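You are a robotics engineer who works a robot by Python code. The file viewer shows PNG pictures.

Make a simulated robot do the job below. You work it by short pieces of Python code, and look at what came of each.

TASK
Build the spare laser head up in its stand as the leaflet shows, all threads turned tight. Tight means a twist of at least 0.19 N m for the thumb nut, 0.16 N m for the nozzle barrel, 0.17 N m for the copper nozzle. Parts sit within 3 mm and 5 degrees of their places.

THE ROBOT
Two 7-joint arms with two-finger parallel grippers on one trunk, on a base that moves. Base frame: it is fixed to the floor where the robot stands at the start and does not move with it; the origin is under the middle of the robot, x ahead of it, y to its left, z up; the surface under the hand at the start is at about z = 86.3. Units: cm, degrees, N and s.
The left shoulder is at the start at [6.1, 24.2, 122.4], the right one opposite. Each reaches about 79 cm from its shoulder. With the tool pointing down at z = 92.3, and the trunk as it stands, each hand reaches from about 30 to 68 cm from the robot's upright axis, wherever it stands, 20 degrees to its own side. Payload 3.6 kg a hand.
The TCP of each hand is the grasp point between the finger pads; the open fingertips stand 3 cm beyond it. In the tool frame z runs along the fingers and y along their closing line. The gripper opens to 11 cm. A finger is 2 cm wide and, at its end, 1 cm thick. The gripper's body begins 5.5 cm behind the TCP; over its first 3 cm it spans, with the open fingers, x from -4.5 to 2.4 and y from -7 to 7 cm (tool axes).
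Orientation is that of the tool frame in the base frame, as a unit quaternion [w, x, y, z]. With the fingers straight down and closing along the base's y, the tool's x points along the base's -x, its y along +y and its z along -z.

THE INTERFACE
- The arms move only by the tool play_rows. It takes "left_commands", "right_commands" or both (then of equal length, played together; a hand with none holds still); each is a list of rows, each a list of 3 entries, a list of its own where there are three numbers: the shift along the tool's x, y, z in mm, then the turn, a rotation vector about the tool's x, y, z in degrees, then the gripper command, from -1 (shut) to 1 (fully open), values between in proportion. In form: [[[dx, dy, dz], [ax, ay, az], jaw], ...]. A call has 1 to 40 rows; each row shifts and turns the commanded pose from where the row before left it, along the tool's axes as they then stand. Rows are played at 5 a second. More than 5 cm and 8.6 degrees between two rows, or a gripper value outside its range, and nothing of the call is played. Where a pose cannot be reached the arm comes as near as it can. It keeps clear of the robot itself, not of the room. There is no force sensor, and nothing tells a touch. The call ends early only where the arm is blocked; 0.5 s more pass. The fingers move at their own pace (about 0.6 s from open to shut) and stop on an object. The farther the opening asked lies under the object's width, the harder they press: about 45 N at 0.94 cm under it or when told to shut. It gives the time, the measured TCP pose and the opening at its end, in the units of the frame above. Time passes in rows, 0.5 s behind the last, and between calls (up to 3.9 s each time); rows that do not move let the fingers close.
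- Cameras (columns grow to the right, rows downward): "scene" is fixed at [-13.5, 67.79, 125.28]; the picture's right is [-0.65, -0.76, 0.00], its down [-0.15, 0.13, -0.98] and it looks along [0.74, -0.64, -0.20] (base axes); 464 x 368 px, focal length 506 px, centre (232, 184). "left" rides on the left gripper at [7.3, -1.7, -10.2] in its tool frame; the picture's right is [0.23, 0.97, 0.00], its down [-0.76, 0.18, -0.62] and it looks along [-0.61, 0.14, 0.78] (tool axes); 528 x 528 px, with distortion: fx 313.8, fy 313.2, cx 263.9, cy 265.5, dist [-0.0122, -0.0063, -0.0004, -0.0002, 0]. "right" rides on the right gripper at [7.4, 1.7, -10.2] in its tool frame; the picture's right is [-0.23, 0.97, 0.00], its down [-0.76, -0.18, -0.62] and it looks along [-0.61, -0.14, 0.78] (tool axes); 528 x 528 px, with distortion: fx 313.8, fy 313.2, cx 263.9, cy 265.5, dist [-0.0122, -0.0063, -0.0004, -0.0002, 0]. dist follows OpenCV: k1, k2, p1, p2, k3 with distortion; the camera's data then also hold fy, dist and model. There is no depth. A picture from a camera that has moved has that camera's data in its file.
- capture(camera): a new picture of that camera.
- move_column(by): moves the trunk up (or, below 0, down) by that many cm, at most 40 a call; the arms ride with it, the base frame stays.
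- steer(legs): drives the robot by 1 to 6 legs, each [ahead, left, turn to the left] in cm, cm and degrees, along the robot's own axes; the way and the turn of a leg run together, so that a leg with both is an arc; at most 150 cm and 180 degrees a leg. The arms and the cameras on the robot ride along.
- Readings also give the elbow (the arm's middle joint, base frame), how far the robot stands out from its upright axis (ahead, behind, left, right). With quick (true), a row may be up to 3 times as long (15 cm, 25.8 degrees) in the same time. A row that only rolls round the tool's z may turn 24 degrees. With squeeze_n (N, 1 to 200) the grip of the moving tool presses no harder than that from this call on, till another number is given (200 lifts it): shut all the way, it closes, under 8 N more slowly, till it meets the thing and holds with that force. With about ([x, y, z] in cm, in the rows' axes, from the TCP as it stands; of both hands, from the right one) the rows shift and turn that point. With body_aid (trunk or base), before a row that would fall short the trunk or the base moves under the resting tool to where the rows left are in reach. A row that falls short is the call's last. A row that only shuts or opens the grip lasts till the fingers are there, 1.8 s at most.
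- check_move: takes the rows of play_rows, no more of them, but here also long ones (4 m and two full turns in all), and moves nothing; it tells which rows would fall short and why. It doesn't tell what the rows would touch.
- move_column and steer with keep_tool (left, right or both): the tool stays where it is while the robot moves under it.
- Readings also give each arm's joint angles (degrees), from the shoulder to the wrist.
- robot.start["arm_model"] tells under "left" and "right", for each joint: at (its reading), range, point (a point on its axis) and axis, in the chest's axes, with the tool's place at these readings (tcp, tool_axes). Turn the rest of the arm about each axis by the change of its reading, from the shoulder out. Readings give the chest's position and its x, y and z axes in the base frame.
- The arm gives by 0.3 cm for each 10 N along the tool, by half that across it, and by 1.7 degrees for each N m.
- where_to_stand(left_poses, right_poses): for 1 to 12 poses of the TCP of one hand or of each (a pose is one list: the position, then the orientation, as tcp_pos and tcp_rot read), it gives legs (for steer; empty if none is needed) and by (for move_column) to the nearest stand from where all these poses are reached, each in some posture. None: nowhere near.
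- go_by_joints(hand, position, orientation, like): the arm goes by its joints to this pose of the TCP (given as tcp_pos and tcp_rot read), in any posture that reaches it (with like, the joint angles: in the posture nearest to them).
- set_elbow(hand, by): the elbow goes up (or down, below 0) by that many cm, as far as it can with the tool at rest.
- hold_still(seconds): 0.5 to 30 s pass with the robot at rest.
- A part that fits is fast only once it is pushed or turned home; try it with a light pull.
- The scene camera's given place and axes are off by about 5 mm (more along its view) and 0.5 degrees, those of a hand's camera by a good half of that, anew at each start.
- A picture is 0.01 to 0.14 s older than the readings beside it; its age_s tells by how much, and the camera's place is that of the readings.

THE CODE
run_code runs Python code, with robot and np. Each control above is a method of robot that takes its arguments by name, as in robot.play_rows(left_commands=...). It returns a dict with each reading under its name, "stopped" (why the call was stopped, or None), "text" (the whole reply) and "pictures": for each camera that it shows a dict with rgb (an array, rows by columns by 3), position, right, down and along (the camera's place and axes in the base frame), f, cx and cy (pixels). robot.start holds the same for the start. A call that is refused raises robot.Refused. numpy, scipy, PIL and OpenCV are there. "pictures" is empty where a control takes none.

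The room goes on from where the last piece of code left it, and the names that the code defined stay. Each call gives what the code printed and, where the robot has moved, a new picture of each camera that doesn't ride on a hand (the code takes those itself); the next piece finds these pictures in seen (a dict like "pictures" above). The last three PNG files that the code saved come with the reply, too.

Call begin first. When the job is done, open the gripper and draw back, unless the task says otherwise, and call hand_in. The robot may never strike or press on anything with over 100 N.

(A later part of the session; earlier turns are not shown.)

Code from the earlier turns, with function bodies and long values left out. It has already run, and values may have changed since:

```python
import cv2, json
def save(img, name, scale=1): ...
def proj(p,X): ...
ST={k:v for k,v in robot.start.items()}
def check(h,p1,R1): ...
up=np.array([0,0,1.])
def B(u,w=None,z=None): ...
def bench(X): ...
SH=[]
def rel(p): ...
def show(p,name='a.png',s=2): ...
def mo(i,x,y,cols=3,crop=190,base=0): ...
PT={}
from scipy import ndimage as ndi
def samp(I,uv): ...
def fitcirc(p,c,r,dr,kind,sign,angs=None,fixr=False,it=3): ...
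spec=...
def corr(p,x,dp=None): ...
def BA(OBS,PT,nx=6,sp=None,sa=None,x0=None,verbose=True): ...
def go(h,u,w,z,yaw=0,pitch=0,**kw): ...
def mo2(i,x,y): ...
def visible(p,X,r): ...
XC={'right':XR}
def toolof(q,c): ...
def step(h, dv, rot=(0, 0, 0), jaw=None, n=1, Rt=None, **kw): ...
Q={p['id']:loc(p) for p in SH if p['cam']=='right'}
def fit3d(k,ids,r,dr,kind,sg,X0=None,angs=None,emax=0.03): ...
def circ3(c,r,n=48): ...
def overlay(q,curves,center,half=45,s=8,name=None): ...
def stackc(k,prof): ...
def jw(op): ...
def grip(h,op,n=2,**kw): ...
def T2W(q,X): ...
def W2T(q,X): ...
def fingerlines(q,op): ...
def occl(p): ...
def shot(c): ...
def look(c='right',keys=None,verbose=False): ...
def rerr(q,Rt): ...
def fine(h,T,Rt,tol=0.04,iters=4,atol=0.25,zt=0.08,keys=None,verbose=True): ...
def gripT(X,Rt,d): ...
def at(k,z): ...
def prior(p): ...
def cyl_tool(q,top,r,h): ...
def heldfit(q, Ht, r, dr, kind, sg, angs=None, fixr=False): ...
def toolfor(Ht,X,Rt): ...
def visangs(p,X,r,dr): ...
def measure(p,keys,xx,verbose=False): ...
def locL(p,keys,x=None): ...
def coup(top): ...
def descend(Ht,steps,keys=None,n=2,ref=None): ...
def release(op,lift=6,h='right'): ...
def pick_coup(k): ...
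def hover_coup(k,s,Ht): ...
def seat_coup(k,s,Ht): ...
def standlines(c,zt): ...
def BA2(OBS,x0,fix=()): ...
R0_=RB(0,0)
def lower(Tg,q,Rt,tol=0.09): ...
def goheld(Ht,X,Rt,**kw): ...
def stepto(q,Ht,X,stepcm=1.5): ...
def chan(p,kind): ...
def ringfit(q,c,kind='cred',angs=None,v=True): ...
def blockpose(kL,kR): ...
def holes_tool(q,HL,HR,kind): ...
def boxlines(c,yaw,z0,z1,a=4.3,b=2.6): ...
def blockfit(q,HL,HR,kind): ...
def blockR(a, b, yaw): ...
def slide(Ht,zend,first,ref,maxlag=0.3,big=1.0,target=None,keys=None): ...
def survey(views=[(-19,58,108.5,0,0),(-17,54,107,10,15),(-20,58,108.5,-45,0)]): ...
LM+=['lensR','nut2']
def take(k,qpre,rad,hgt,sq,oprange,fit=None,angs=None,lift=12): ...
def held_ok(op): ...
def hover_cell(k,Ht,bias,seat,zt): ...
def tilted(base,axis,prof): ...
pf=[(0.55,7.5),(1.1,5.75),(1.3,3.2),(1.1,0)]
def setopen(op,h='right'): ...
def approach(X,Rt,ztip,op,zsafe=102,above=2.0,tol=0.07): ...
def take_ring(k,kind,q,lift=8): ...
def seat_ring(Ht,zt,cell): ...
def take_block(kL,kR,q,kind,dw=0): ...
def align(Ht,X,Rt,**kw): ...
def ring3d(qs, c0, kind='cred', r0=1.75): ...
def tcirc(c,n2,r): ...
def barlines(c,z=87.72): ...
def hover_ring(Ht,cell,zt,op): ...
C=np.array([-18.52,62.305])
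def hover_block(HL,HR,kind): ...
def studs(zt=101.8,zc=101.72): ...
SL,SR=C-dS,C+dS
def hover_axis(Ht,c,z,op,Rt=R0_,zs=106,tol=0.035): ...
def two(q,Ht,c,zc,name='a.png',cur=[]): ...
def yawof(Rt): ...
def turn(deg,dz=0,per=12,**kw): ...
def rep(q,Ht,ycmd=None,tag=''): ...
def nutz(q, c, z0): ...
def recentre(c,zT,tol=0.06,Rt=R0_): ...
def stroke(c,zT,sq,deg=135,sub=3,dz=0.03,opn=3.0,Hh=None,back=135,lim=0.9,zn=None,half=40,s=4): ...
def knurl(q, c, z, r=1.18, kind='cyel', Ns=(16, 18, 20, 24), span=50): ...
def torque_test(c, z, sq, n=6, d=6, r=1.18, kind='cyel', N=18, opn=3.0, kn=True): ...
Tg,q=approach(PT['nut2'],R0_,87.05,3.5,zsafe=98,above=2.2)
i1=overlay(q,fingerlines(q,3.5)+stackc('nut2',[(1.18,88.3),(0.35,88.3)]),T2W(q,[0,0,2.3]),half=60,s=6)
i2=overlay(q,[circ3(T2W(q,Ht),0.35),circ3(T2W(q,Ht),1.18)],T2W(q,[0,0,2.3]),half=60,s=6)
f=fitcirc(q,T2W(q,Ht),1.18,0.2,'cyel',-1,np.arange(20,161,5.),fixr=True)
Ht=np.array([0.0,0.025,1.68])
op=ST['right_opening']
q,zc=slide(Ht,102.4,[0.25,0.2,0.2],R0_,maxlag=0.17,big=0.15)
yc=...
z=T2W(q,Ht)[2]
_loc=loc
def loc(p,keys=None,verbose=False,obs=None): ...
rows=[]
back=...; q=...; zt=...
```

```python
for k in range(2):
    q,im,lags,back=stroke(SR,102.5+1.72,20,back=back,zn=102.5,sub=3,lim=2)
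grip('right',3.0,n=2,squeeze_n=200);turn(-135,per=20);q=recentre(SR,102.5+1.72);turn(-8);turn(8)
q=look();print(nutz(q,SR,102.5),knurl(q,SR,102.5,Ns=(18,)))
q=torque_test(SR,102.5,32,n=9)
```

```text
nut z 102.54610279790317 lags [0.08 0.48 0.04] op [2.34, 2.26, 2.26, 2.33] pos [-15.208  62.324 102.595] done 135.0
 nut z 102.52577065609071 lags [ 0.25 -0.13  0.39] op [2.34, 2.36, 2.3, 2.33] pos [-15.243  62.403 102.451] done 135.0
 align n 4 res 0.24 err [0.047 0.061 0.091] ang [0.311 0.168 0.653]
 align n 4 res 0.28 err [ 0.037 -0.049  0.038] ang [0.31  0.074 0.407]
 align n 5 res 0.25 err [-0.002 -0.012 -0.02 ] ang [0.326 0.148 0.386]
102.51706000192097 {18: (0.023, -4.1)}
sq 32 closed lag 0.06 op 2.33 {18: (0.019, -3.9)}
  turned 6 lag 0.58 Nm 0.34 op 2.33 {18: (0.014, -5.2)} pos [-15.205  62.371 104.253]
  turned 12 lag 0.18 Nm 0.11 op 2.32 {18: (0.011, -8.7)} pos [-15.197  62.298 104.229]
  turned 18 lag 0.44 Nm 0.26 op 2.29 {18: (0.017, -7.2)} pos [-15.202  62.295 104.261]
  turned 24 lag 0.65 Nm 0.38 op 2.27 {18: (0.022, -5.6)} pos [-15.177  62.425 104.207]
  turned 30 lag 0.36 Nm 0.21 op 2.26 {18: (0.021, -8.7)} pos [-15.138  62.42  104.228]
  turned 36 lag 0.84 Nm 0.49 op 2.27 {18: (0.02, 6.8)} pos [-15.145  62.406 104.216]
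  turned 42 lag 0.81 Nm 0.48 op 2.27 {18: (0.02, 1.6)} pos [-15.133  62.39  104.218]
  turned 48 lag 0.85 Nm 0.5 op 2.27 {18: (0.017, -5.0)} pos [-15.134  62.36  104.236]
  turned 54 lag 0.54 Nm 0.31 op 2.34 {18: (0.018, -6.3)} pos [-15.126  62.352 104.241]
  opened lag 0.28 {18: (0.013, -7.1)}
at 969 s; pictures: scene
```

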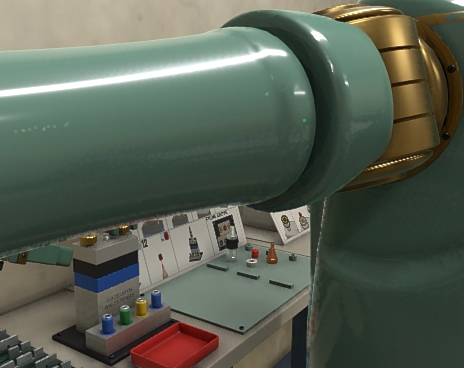

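```python
q=torque_test(SR,102.5,30,n=6)
step('right',(0,0,2.5),n=2,Rt=q['TR'])
go('right',*SL,106.8,0,0);q=recentre(SL,106.8)
step('right',(0,0,102.5+1.72-q['T'][2]),n=3,Rt=q['TR']);q=recentre(SL,102.5+1.72);turn(-8);turn(8)
q=torque_test(SL,102.5,30,n=6)
release(3.0,lift=6)
q=look();show(q,'a.png')
```

```text
sq 30 closed lag 0.01 op 2.31 {18: (0.018, -6.3)}
  turned 6 lag 0.32 Nm 0.19 op 2.27 {18: (0.018, -5.3)} pos [-15.205  62.309 104.288]
  turned 12 lag 0.86 Nm 0.51 op 2.27 {18: (0.015, -5.2)} pos [-15.208  62.289 104.263]
  turned 18 lag 1.06 Nm 0.62 op 2.28 {18: (0.021, -8.4)} pos [-15.186  62.301 104.307]
  turned 24 lag 0.61 Nm 0.36 op 2.35 {18: (0.015, -7.4)} pos [-15.213  62.298 104.294]
  turned 30 lag 0.64 Nm 0.38 op 2.36 {18: (0.02, -8.2)} pos [-15.204  62.298 104.307]
  turned 36 lag 0.37 Nm 0.22 op 2.35 {18: (0.019, -8.9)} pos [-15.166  62.36  104.321]
  opened lag 0.18 {18: (0.019, -8.7)}
 align n 4 res 0.29 err [ 0.083 -0.021  0.011] ang [-0.259  0.111 -0.118]
 align n 4 res 0.22 err [-0.07   0.021 -0.065] ang [-0.164  0.178 -0.123]
 align n 4 res 0.17 err [-0.062  0.016 -0.075] ang [-0.168  0.18  -0.117]
 align n 4 res 0.23 err [ 0.017 -0.019  0.106] ang [-0.198  0.13  -0.104]
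 align n 4 res 0.12 err [-0.04   0.034 -0.067] ang [-0.171  0.181 -0.141]
sq 30 closed lag -0.07 op 2.25 {18: (0.013, -0.7)}
  turned 6 lag 0.89 Nm 0.53 op 2.26 {18: (0.002, -2.6)} pos [-21.801  62.248 104.219]
  turned 12 lag 0.57 Nm 0.33 op 2.28 {18: (0.014, 1.7)} pos [-21.797  62.261 104.235]
  turned 18 lag 0.25 Nm 0.15 op 2.34 {18: (0.021, -1.8)} pos [-21.83   62.211 104.282]
  turned 24 lag 0.04 Nm 0.02 op 2.34 {18: (0.014, -2.5)} pos [-21.825  62.202 104.234]
  turned 30 lag 0.32 Nm 0.19 op 2.33 {18: (0.017, -1.8)} pos [-21.801  62.26  104.237]
  turned 36 lag 0.1 Nm 0.06 op 2.24 {18: (0.015, -1.5)} pos [-21.816  62.215 104.243]
  opened lag -0.05 {18: (0.016, -0.6)}
opening 2.97
at 993 s; pictures: scene, a.png
```

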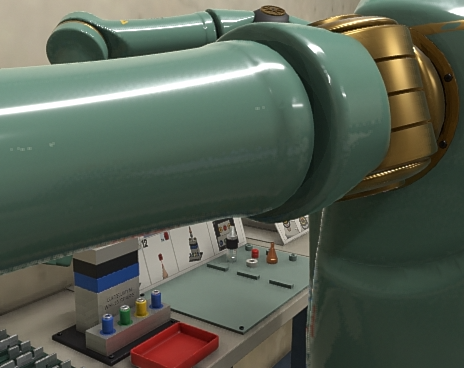

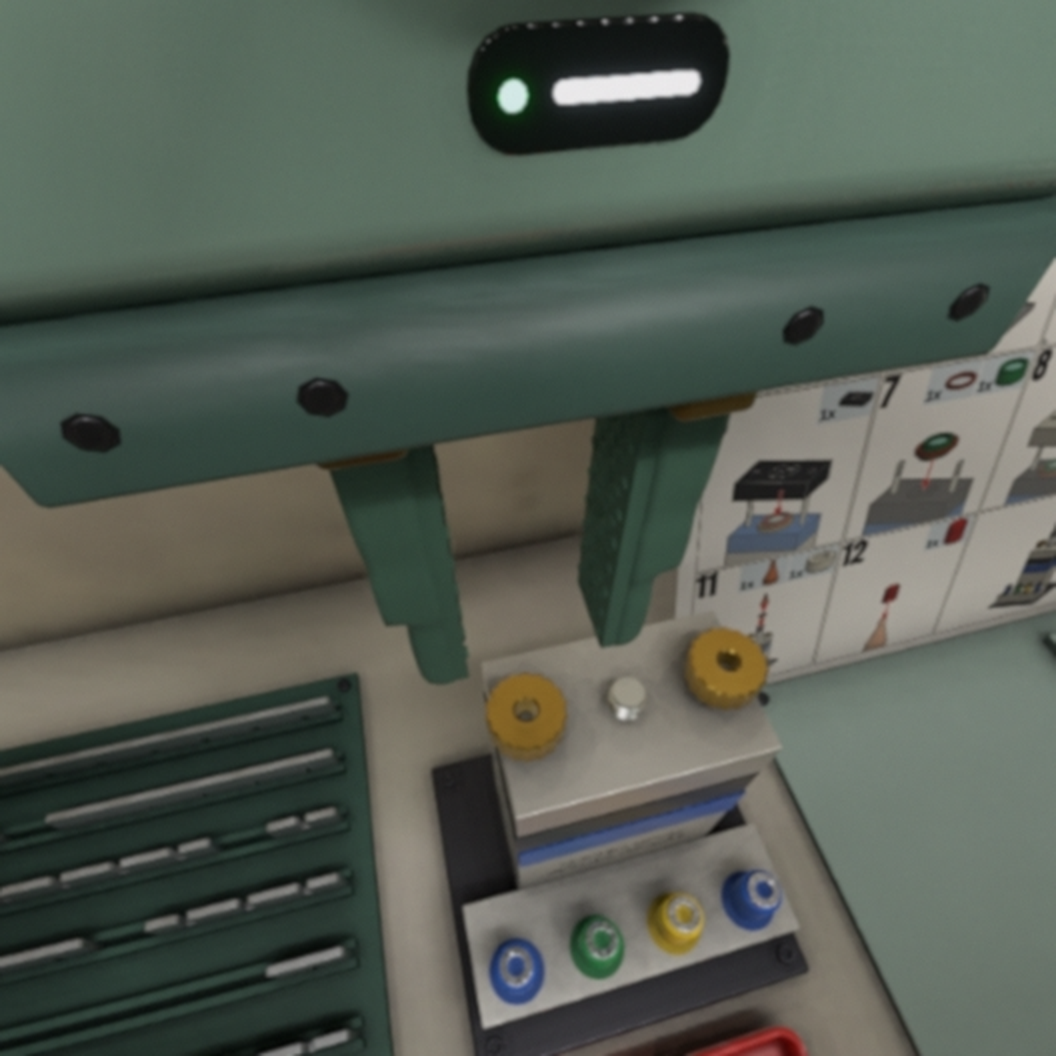

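```python
setopen(11)
idsS=survey([(-19,61,109.5,0,0),(-17,57,108.5,10,18),(-19,61,109.5,-50,0),(-18,62,109.5,-95,0)])
def axisfit(qs,c,prof,kind,sign,dr=0.25,v=True):
    # prof: (radius, z); sign=+1: channel rises outward
    c=np.array(c,float)
    for it in range(2):
        A=[];b=[];W=[]
        for q in qs:
            I=chan(q,kind);cb=bench(q['position']);d=c-cb[:2];d/=np.linalg.norm(d);n=np.array([d[1],-d[0]]);ms=[]
            for r_,z in prof:
                es=[]
                for s in(-1,1):
                    t=np.linspace(r_-dr,r_+dr,41);X=np.array([B(*(c+s*tt*n),z) for tt in t]);uv=proj(q,X)
                    if uv.min()<2 or uv.max()>525 or occl(q)[uv[:,1].astype(int),uv[:,0].astype(int)].any(): break
                    G=ndi.gaussian_filter1d(samp(I,uv),2,order=1,mode='nearest')*sign;j=np.argmax(G)
                    if j<2 or j>38: break
                    es.append(t[j]+(t[1]-t[0])*(G[j-1]-G[j+1])/(2*(G[j-1]-2*G[j]+G[j+1])))
                if len(es)==2: ms.append(((es[1]-es[0])/2,(es[1]+es[0])/2))
            if len(ms)>=2: m=np.median(ms,0);A.append(n);b.append(m[0]+n@c);W.append(m[1])
        A=np.array(A);b=np.array(b);c=np.linalg.lstsq(A,b,rcond=None)[0]
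    if v: print('axis',c,'res',A@c-b,'r',np.round(W,2))
    return c
Xst=fit3d('stud',idsS,0.53,0.18,'lum',-1,X0=B(*C,101.72),angs=np.arange(0,360,7.5),emax=0.06)
ims=[overlay(Q[i],[circ3(B(-18.50,62.28,101.72),0.53),circ3(B(-18.50,62.28,100.9),0.55)],B(*C,101.3),half=25,s=8) for i in idsS]
save(np.hstack(ims),'a.png')
go('right',5,56,109,-20,0)
idsM=survey([(18,56,101,10,10),(17,57,101,-30,10),(16,59,101,-65,10),(16,60,101,-95,5),(19,60,102,0,0)])
qs=[Q[i] for i in idsM];print([q['used'] for q in qs])
cBar=axisfit(qs,(17.13,63.05),[(1.3,z) for z in np.linspace(90.2,91.6,6)],'lum',1)
cNoz=axisfit(qs,(21.47,55.53),[(0.36,z) for z in np.linspace(90.5,91.2,5)],'cred',-1,dr=0.2)
cNoz2=axisfit(qs,(21.47,55.53),[(1.15,z) for z in np.linspace(86.9,87.6,5)],'cred',-1)
cCap=axisfit(qs,(22.02,60.13),[(0.77,z) for z in np.linspace(87.0,88.3,6)],'cred',-1)
ims=[overlay(q,tilted(B(*cBar,86.72),up,pf),B(*cBar,91),half=70,s=4)[:,120:440] for q in qs]
save(np.hstack(ims),'b.png')
```

```text
stud [-18.466  62.37  101.834] r 0.491 n 4 err 0.016
[['white', 'h1', 'h2', 'h3'], ['scrFR', 'white', 'h0', 'h1', 'h2'], ['white', 'h0', 'h1', 'h2', 'h3'], ['white', 'h1', 'h2', 'h3'], ['white', 'h1', 'h2', 'h3', 'scrBR']]
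axis [17.154 63.066] res [ 0.005 -0.008 -0.024  0.024  0.012] r [1.28 1.26 1.23 1.29 1.29]
axis [21.567 55.584] res [ 0.007  0.019  0.016 -0.01  -0.031] r [0.37 0.36 0.35 0.35 0.37]
axis [21.558 55.626] res [ 0.008 -0.013  0.     0.007  0.003] r [1.22 1.21 1.21 1.2  1.21]
axis [22.046 60.16 ] res [-0.003  0.002  0.007 -0.007 -0.001] r [0.74 0.73 0.74 0.72 0.76]
at 1013 s; pictures: scene, a.png, b.png
```

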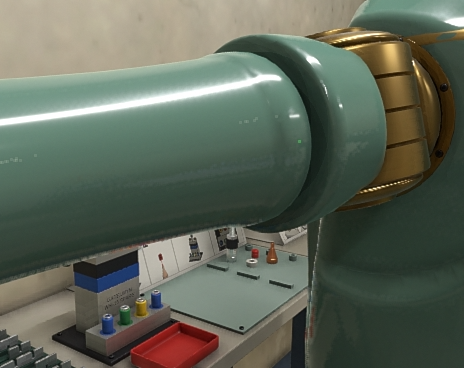

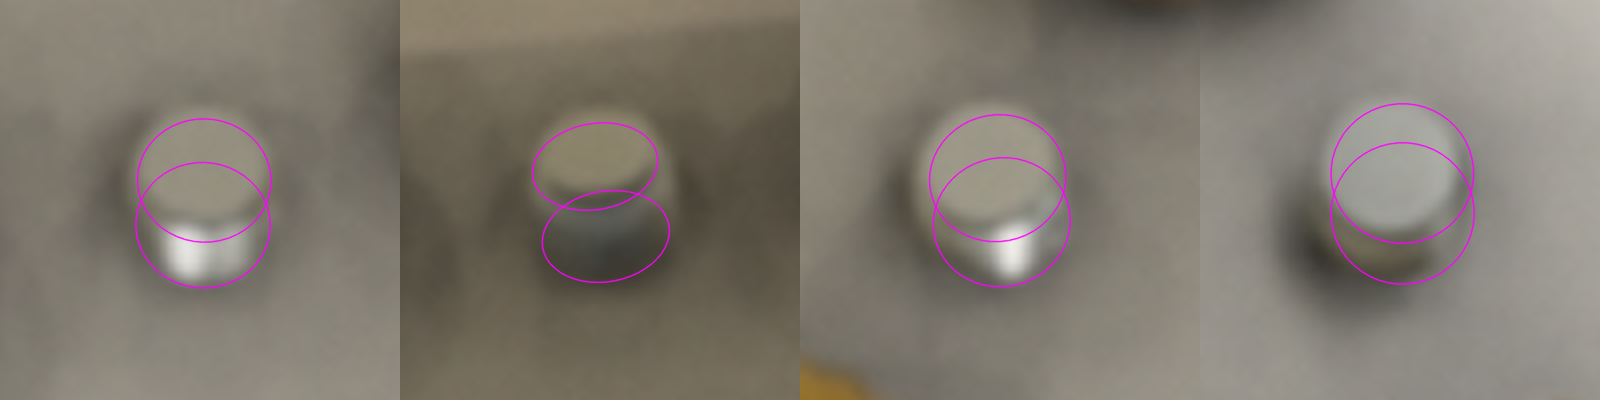

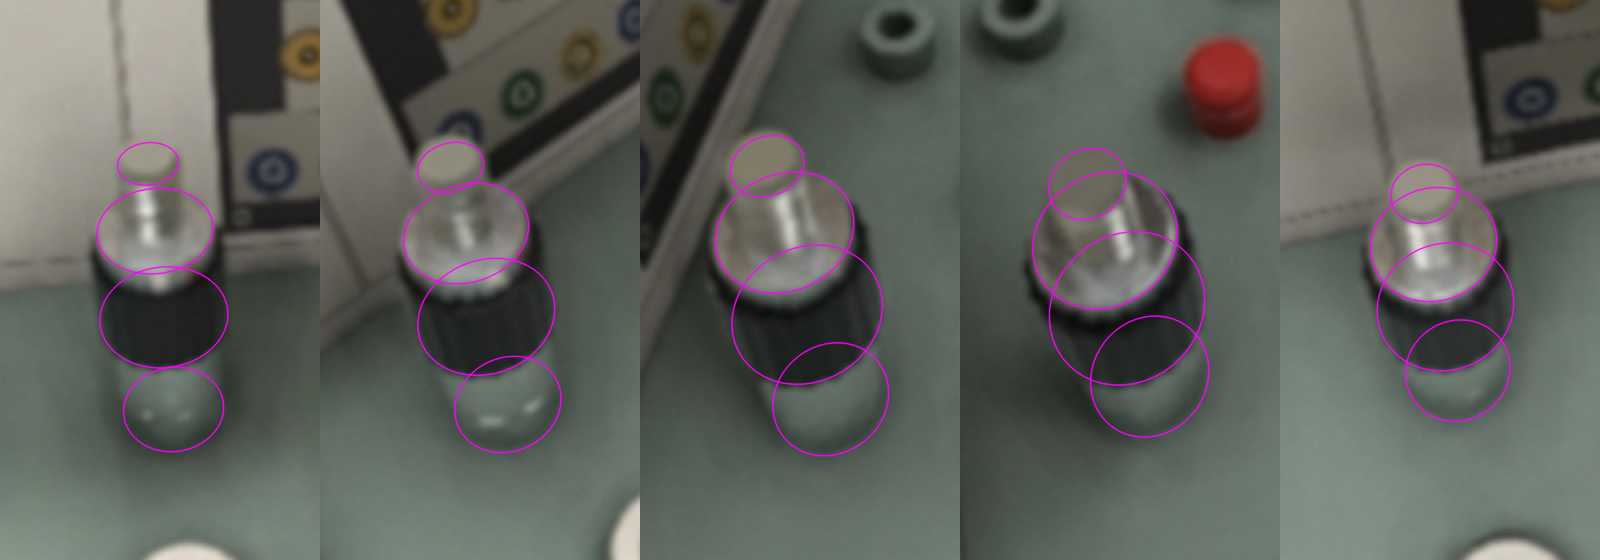

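```python
q=look();print(bench(q['T']),q['n'],q['res'])
prof=[circ3(B(*cBar,86.72+h),r) for r,h in pf]
a=q['rgb'][::-1,::-1];l=shot('left')['rgb'][::-1,::-1]
save(np.hstack([a,l]),'a.png',1.5)
overlay(q,prof,B(*cBar,90),half=90,s=5,name='b.png')
for z in(92.7,100,106.9,112,116): print(z,check('right',B(-18.48,62.35,z),R0_)[:200] if z>105 else check('right',B(*cBar,z),R0_)[:200])
```

```text
[ 18.956  59.947 101.997] 5 0.24050333862646767
92.7 every row is in reach
100 every row is in reach
106.9 every row is in reach
112 every row is in reach
116 every row is in reach
at 1013 s; pictures: scene, a.png, b.png
```

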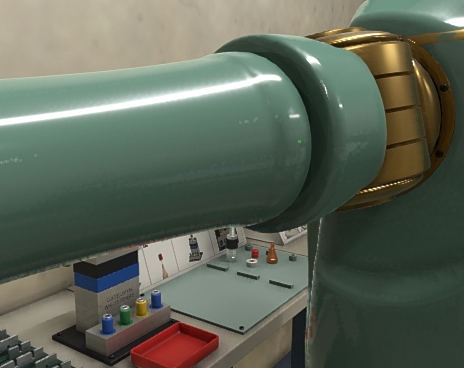

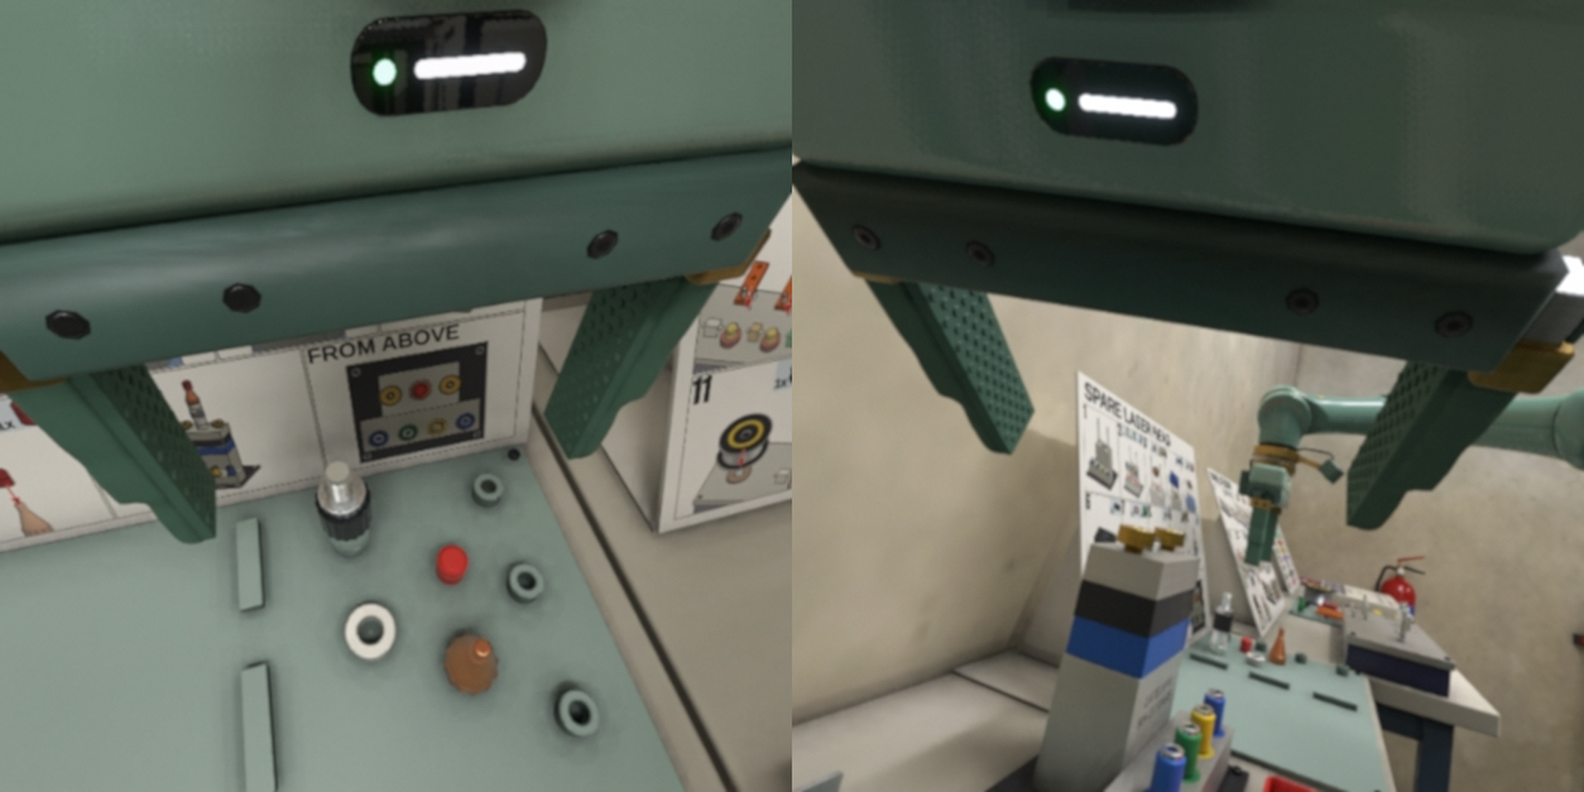

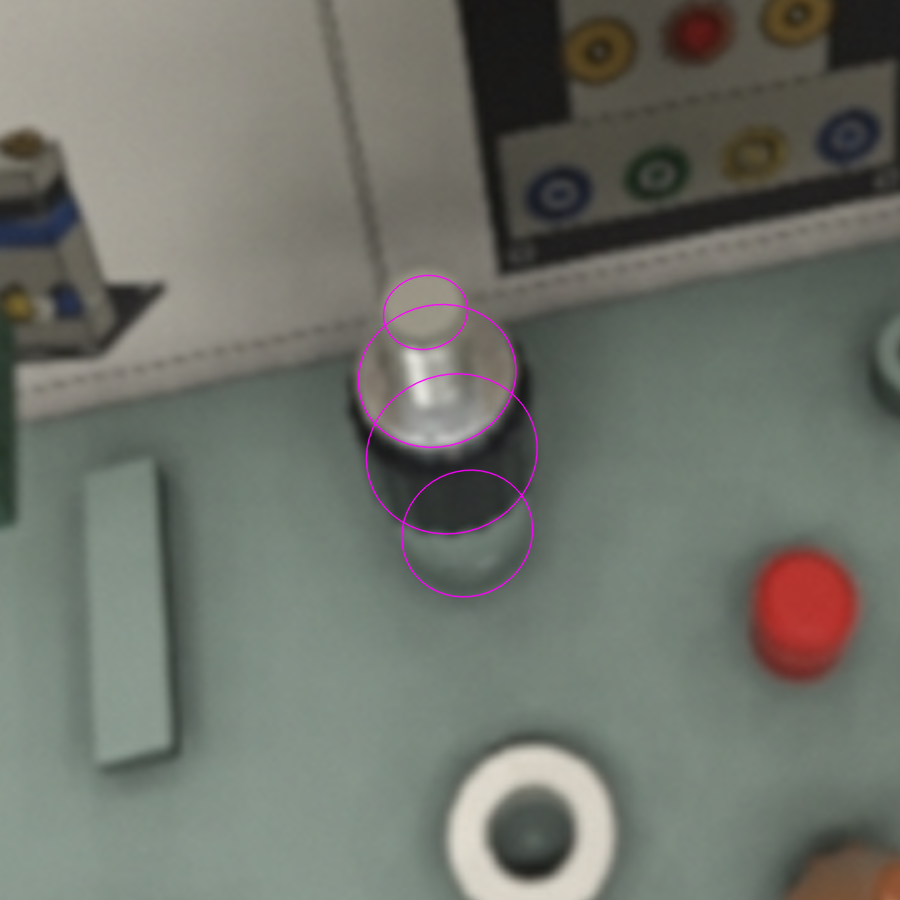

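```python
setopen(4.2)
Tg,q=approach(B(*cBar,90),R0_,89.75,4.2,zsafe=102,above=5.2)
prof=[circ3(B(*cBar,86.72+h),r) for r,h in pf]
print(bench(q['T']))
overlay(q,prof,B(*cBar,92),half=90,s=5,name='a.png')
qs=[q]
f=fitcirc(q,B(*cBar,86.72+5.75),1.1,0.2,'lum',-1,np.arange(180,361,7.5));print(bench(f[0]),f[1:])
```

```text
fine n 4 res 0.09 err [-0.043  0.004 -0.094] ang [0.102 0.125 0.132]
[17.197 63.063 98.044]
[17.137 63.085 92.47 ] (np.float64(1.1173772545027436), 0.00288796159693816, 25)
at 1016 s; pictures: scene, a.png
```

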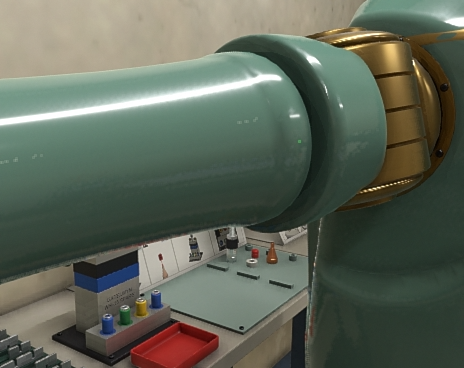

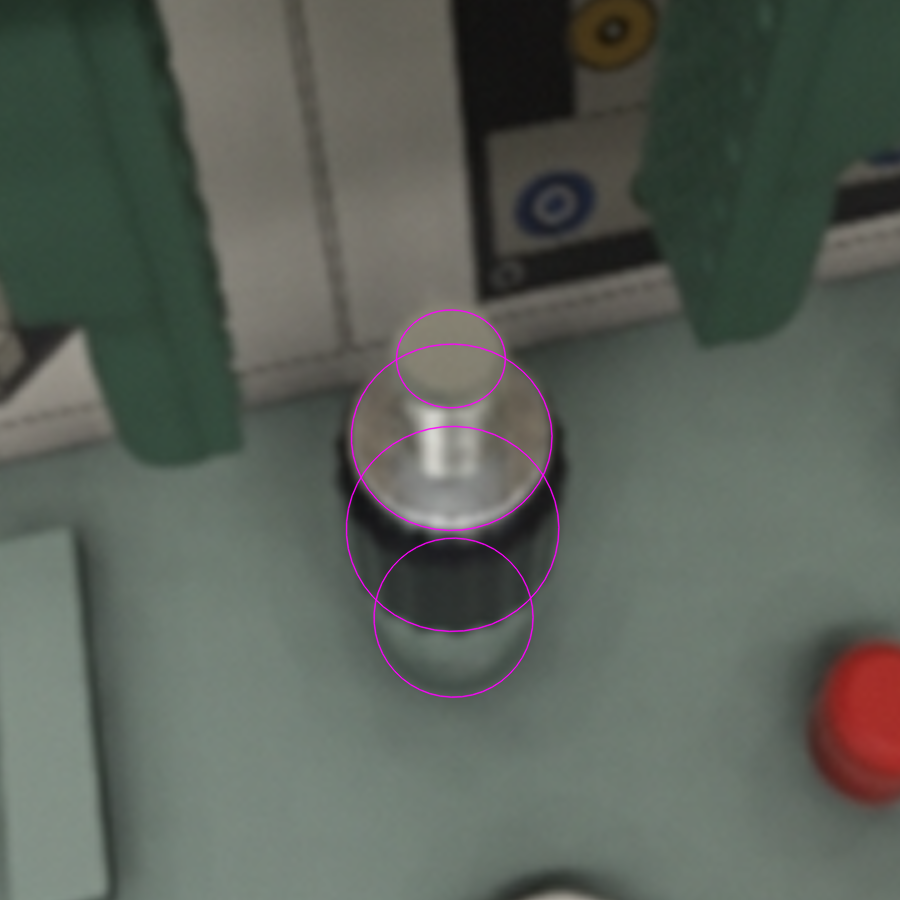

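```python
cBar=np.array([17.145,63.075]);Tg=B(*cBar,92.75)-R0_.apply([0,0.025,0])
step('right',(0,0,-3),n=3,Rt=q['TR']);q=look();print(bench(q['T']),q['n'])
q=lower(Tg,q,R0_,tol=0.06)
prof=[circ3(B(*cBar,86.72+h),r) for r,h in pf]
i1=overlay(q,prof,B(*cBar,91.5),half=100,s=4)
l=corr(shot('left'),XC['left'])
i2=overlay(l,[],B(*cBar,91.5),half=25,s=16)
save(np.hstack([i1,i2]),'a.png');print(q['used'])
f=fitcirc(q,B(*cBar,86.72+5.75),1.1,0.2,'lum',-1,np.arange(180,361,7.5));print(bench(f[0]),f[1:])
```

```text
[17.25  63.053 94.945] 3
 fine n 4 res 0.16 err [-0.104 -0.09  -0.061] ang [0.125 0.075 0.163]
 fine n 3 res 0.09 err [ 0.055  0.002 -0.037] ang [0.124 0.151 0.154]
['white', 'h2', 'h3']
[17.156 63.117 92.47 ] (np.float64(1.123505089023142), 0.0035094044266805735, 25)
at 1018 s; pictures: scene, a.png
```

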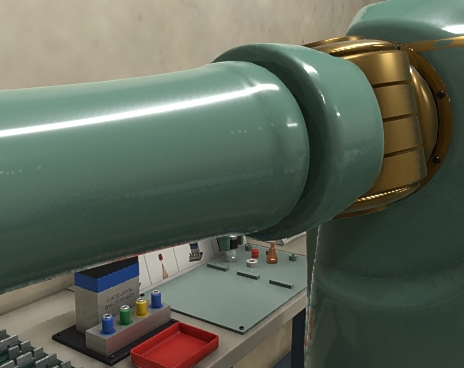

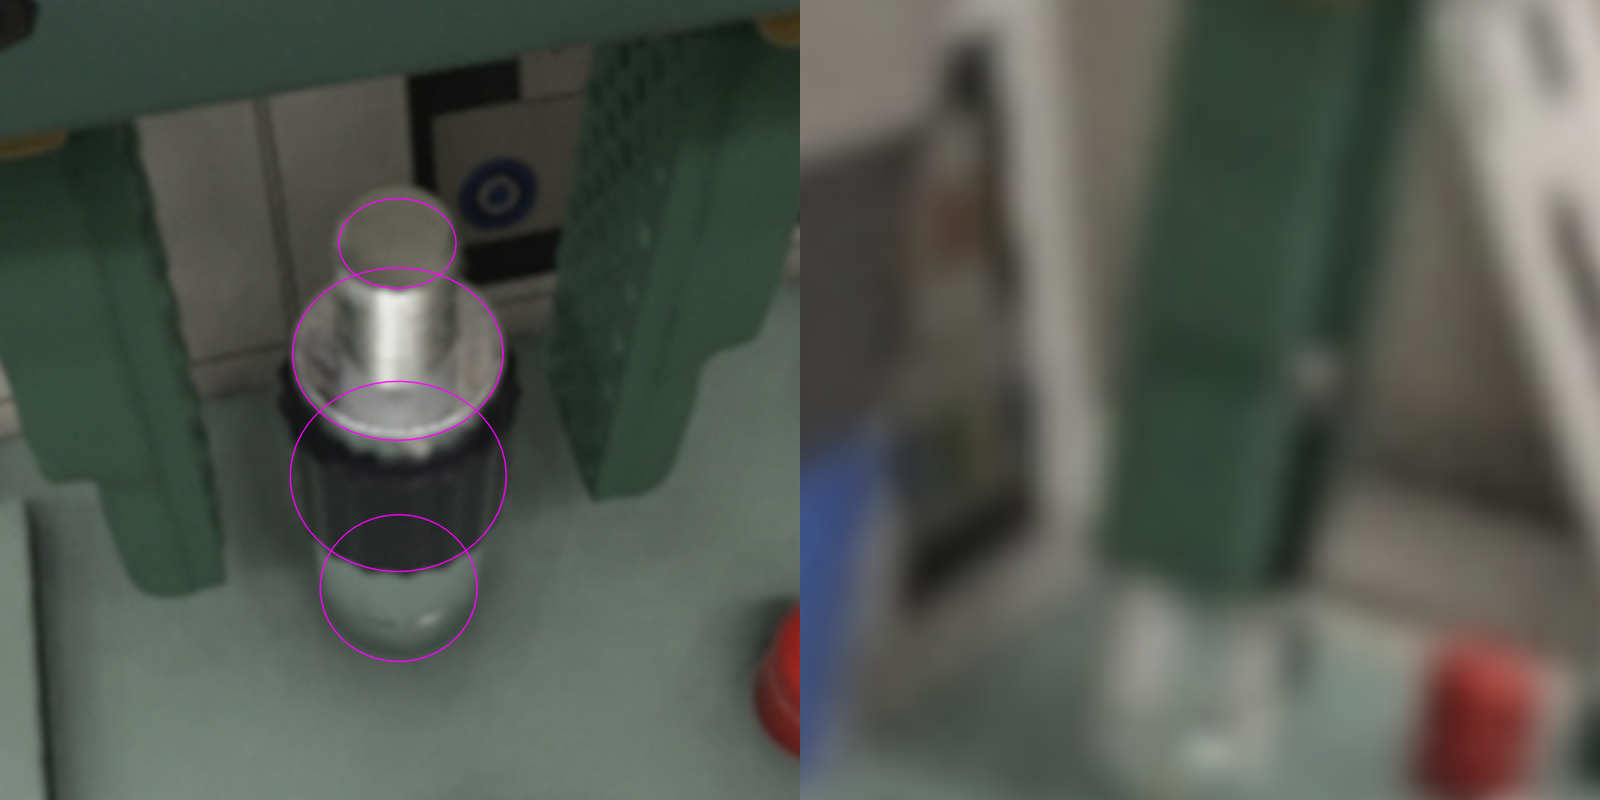

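```python
PT['barrel']=B(*cBar,92.47);spec['barrel']=(1.12,0.2,'lum',-1);angB=np.arange(180,361,7.5)
qpre=q;i0=overlay(q,[],B(*cBar,91.5),half=100,s=4)
Hs,bias=take('barrel',q,1.35,5.9,20,(2.2,2.8),angs=angB,lift=6)
opB=ST['right_opening']
q=look()
Hb=Hs+np.array([0,0,5.75]);print('Hb',Hb)
prof=[circ3(T2W(q,Hb)+h*up,r) for r,h in pf]
i1=overlay(q,prof,T2W(q,Hs)-up,half=100,s=4)
l=corr(shot('left'),XC['left'])
i2=overlay(l,[],T2W(q,Hs)-2*up,half=25,s=16)
save(np.hstack([i1,i2]),'a.png')
```

```text
grip 2.61 bias [ 0.042  0.011 -0.   ]
  held shift [-0.063  0.053  0.   ] r 1.132 e 0.004 23
open 2.61
  held shift [ 0.    -0.005  0.   ] r 1.126 e 0.003 23
open 2.61
  held shift [ 0.    -0.004  0.   ] r 1.124 e 0.003 25
Ht [-0.047  0.032  0.317]
Hb [-0.047  0.032  6.067]
at 1024 s; pictures: scene, a.png
```

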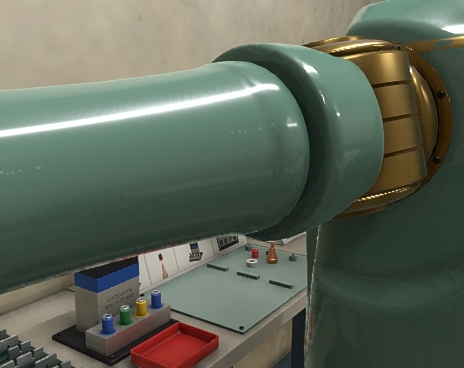

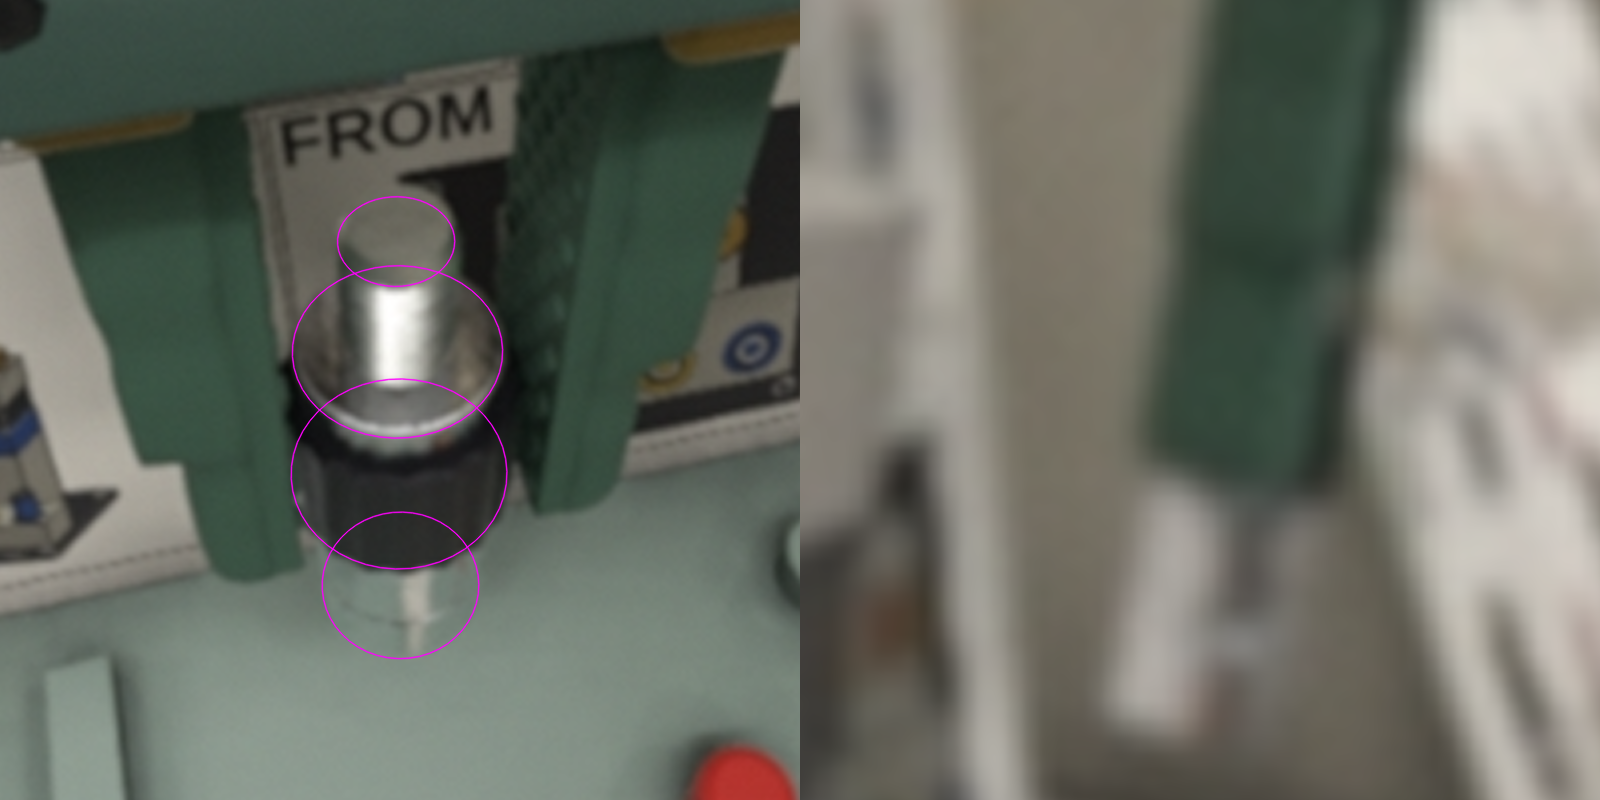

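```python
goheld(Hb,B(17,59,100),R0_,step=1.5);held_ok(opB)
goheld(Hb,B(10,58,106),R0_,step=1.5);held_ok(opB)
cS=np.array([-18.48,62.35])
q=hover_axis(Hb,cS,105.5,opB,R0_,106,0.05)
Hs2=heldfit(q,Hs-bias,*spec['barrel'],angB)+bias;print(Hs2)
cur=[circ3(B(*cS,101.83),0.55),circ3(B(*cS,100.92),0.55),(circ3(T2W(q,Hb),1.1),(0,255,0))]
i1=overlay(q,cur,B(*cS,103),half=65,s=6)
l=corr(shot('left'),XC['left'])
i2=overlay(l,cur,B(*cS,104),half=39,s=10)
save(np.hstack([i1,i2]),'a.png')
```

```text
align n 4 res 0.16 err [ 0.059 -0.048 -0.076] ang [-0.121  0.08   0.128]
 align n 5 res 0.36 err [ 0.04  -0.086 -0.02 ] ang [-0.096  0.078  0.131]
 align n 5 res 0.32 err [-0.083  0.035 -0.04 ] ang [-0.114  0.094  0.135]
 align n 4 res 0.3 err [0.018 0.031 0.074] ang [-0.177  0.028  0.15 ]
['t0', 't1', 't3', 'scrBL']
  held shift [0.001 0.005 0.   ] r 1.129 e 0.003 25
[-0.051  0.031  0.317]
at 1034 s; pictures: scene, a.png
```

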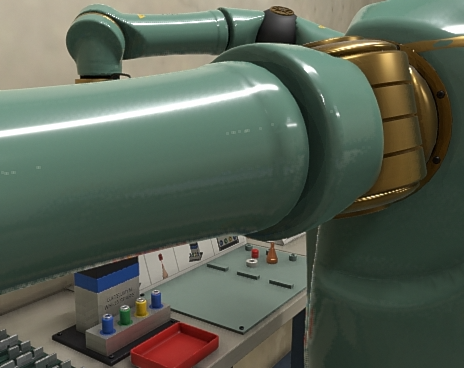

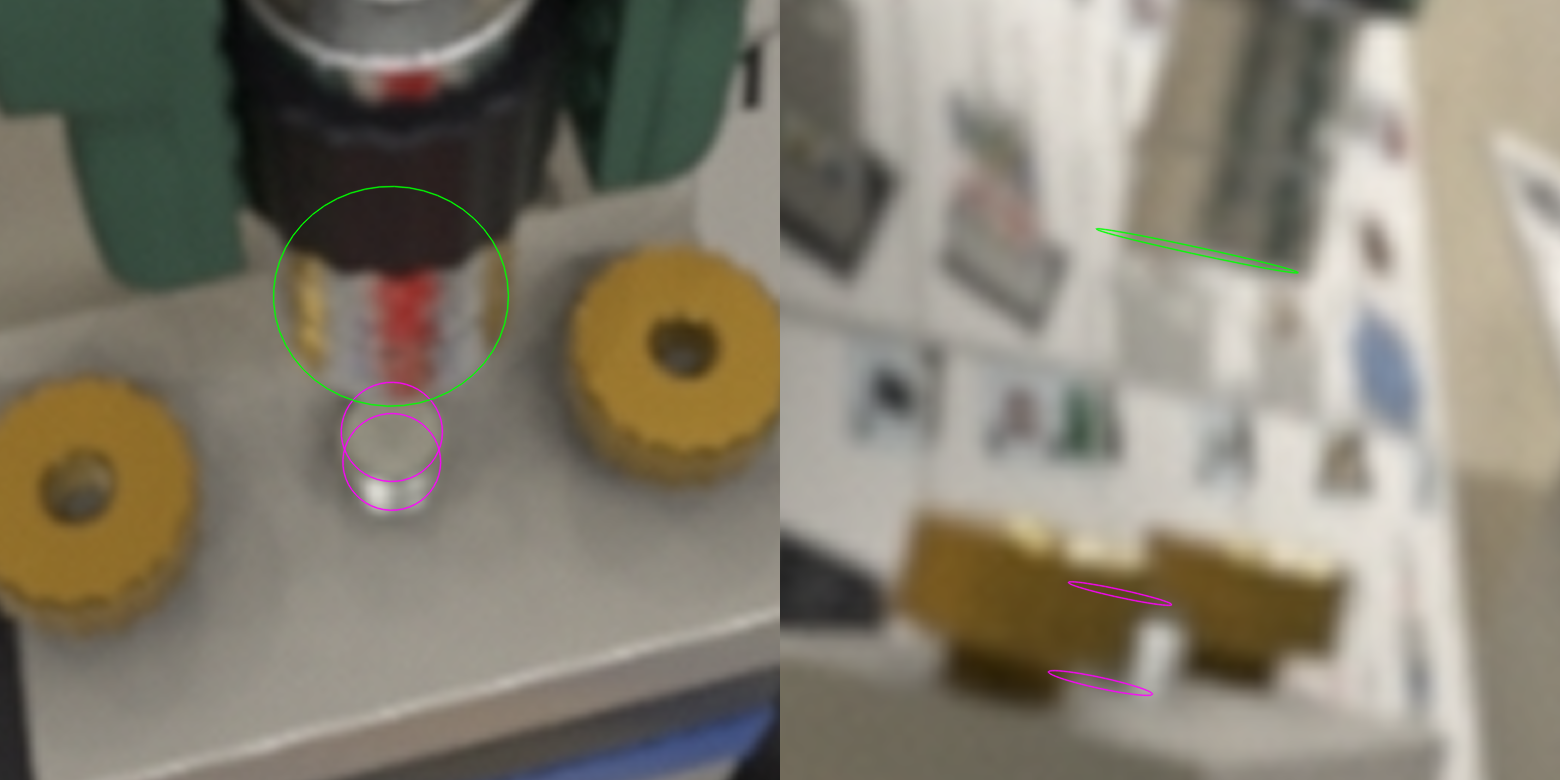

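```python
stepto(q,Hb,B(*cS,102.25));q=align(Hb,B(*cS,102.25),R0_,atol=0.4,tol=0.04,iters=6);print(q['used']);held_ok(opB)
ims=[]
def two2(q,H,c,zc,cur=[],hl=30,sl=13,off=0):
    i1=overlay(q,cur,T2W(q,H)+off*up,half=78,s=5)
    i2=overlay(corr(shot('left'),XC['left']),[],B(*c,zc),half=hl,s=sl)
    return np.hstack([i1,cv2.resize(i2,(780,780))])
save(two2(q,Hb,cS,102,off=3),'a.png')
q,zc=slide(Hb,100.95,[0.3,0.2,0.2,0.15,0.15,0.15,0.15],R0_,maxlag=0.2,big=0.15)
save(two2(q,Hb,cS,102,off=3),'b.png')
Hs2=heldfit(q,Hs-bias,*spec['barrel'],angB)+bias;print(Hs2)
```

```text
align n 5 res 0.16 err [-0.017  0.034 -0.006] ang [-0.097  0.053  0.08 ]
['t0', 't1', 't2', 't3', 'scrBL']
 cmd 101.97 pos [-18.462  62.359 102.01 ] lag 0.04 n 5 ang [-0.174  0.073  0.096]
 cmd 101.77 pos [-18.45   62.372 101.776] lag 0.01 n 5 ang [-0.145  0.027  0.115]
 cmd 101.57 pos [-18.462  62.311 101.651] lag 0.08 n 4 ang [-0.18   0.058  0.132]
 cmd 101.42 pos [-18.444  62.308 101.504] lag 0.09 n 4 ang [-0.039  0.081  0.166]
 cmd 101.27 pos [-18.483  62.333 101.39 ] lag 0.12 n 5 ang [0.006 0.143 0.171]
 cmd 101.12 pos [-18.482  62.331 101.402] lag 0.28 n 5 ang [-0.01   0.155  0.123]
HANGS
  held shift [-0.003 -0.013  0.   ] r 1.123 e 0.003 25
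[-0.034  0.034  0.317]
at 1039 s; pictures: scene, a.png, b.png
```

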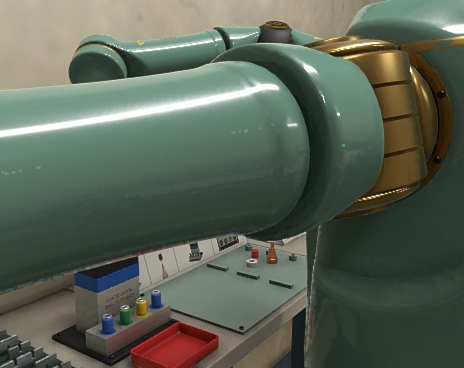

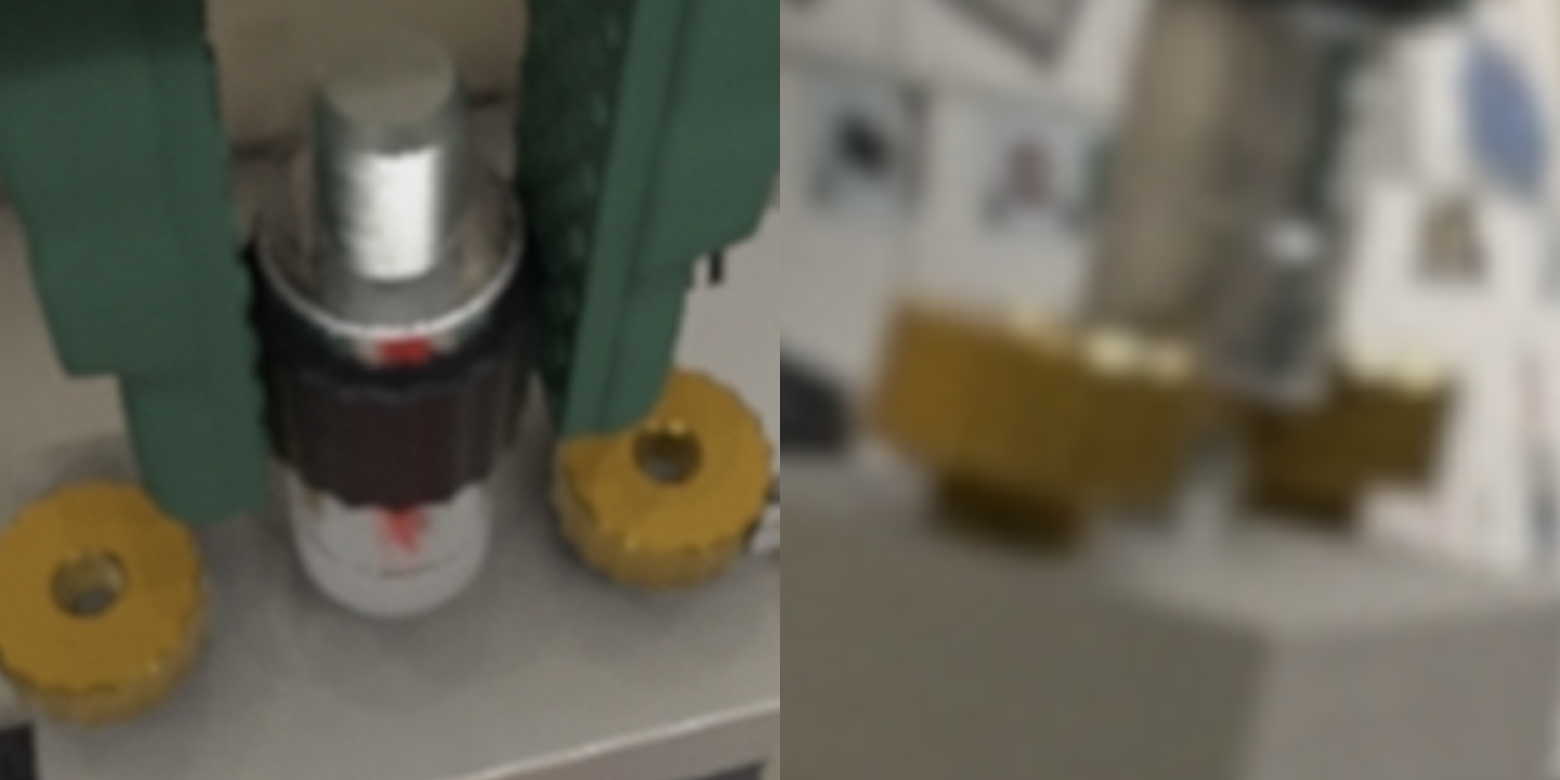

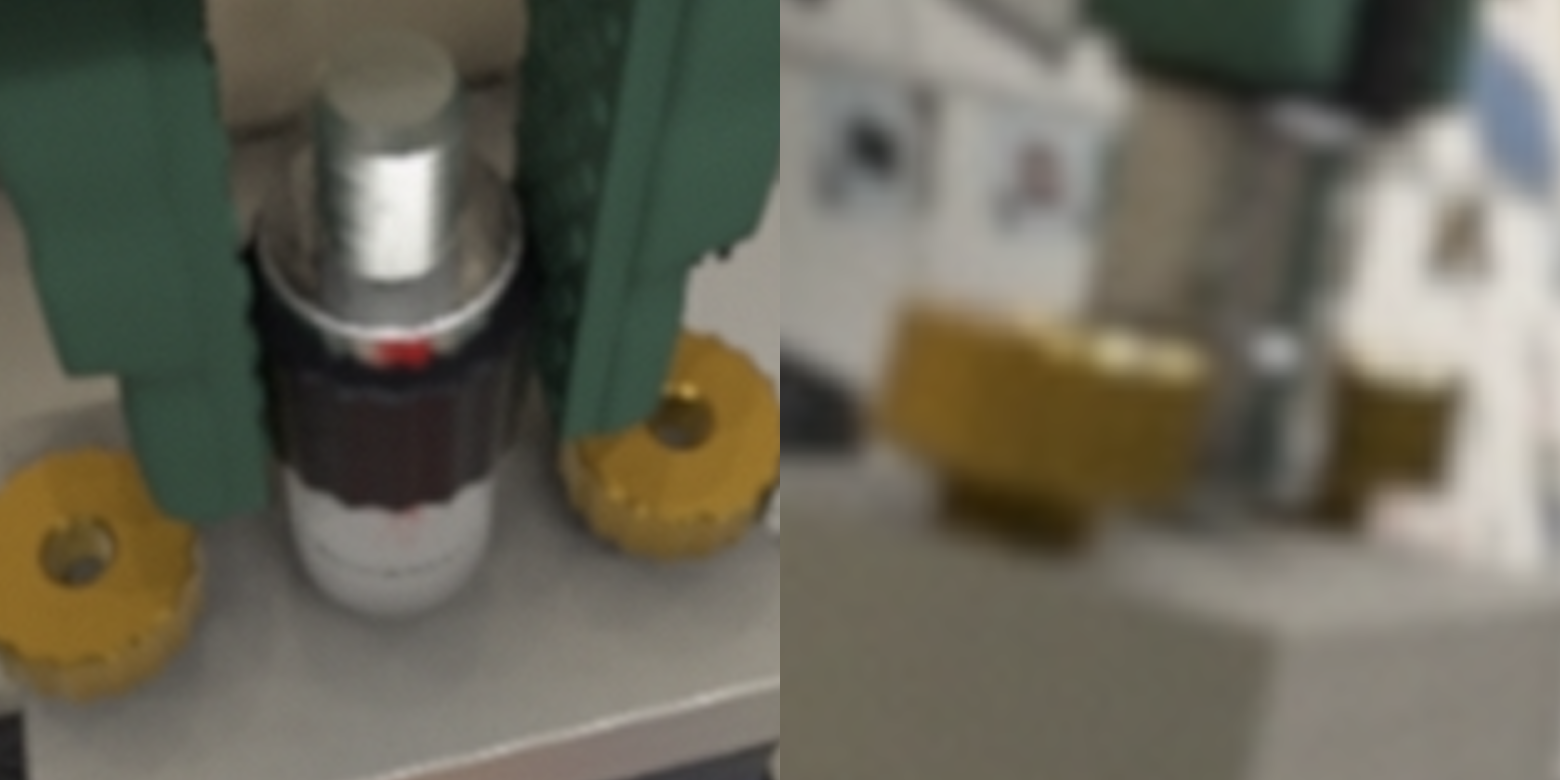

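```python
Ht=Hb.copy()
q=look();yc=yawof(q['TR']);rep(q,Hb,yc,'start');ims=[]
for i in range(3):
    r=turn(45,dz=0.015,per=9,about=[-0.04,0.03,0]);yc-=45;q=look();rep(q,Hb,yc,str(i))
    ims.append(overlay(q,[],T2W(q,Hb)+3*up,half=78,s=3))
    if r['stopped'] or (yawof(q['TR'])-yc+180)%360-180>0.9: break
save(np.hstack(ims),'a.png')
```

```text
start pos [-18.484  62.329 101.394] yaw 0.13 ylag 0.00 tilt [0.01 0.15] n 5 op 2.58 j7 -143.5
0 pos [-18.49   62.354 101.325] yaw -44.83 ylag 0.05 tilt [0.1  0.05] n 6 op 2.58 j7 -98.6
1 pos [-18.464  62.358 101.369] yaw -89.73 ylag 0.15 tilt [0.02 0.14] n 3 op 2.58 j7 -53.9
2 pos [-18.46   62.357 101.345] yaw -134.96 ylag -0.08 tilt [ 0.22 -0.03] n 3 op 2.58 j7 -9.6
at 1042 s; pictures: scene, a.png
```

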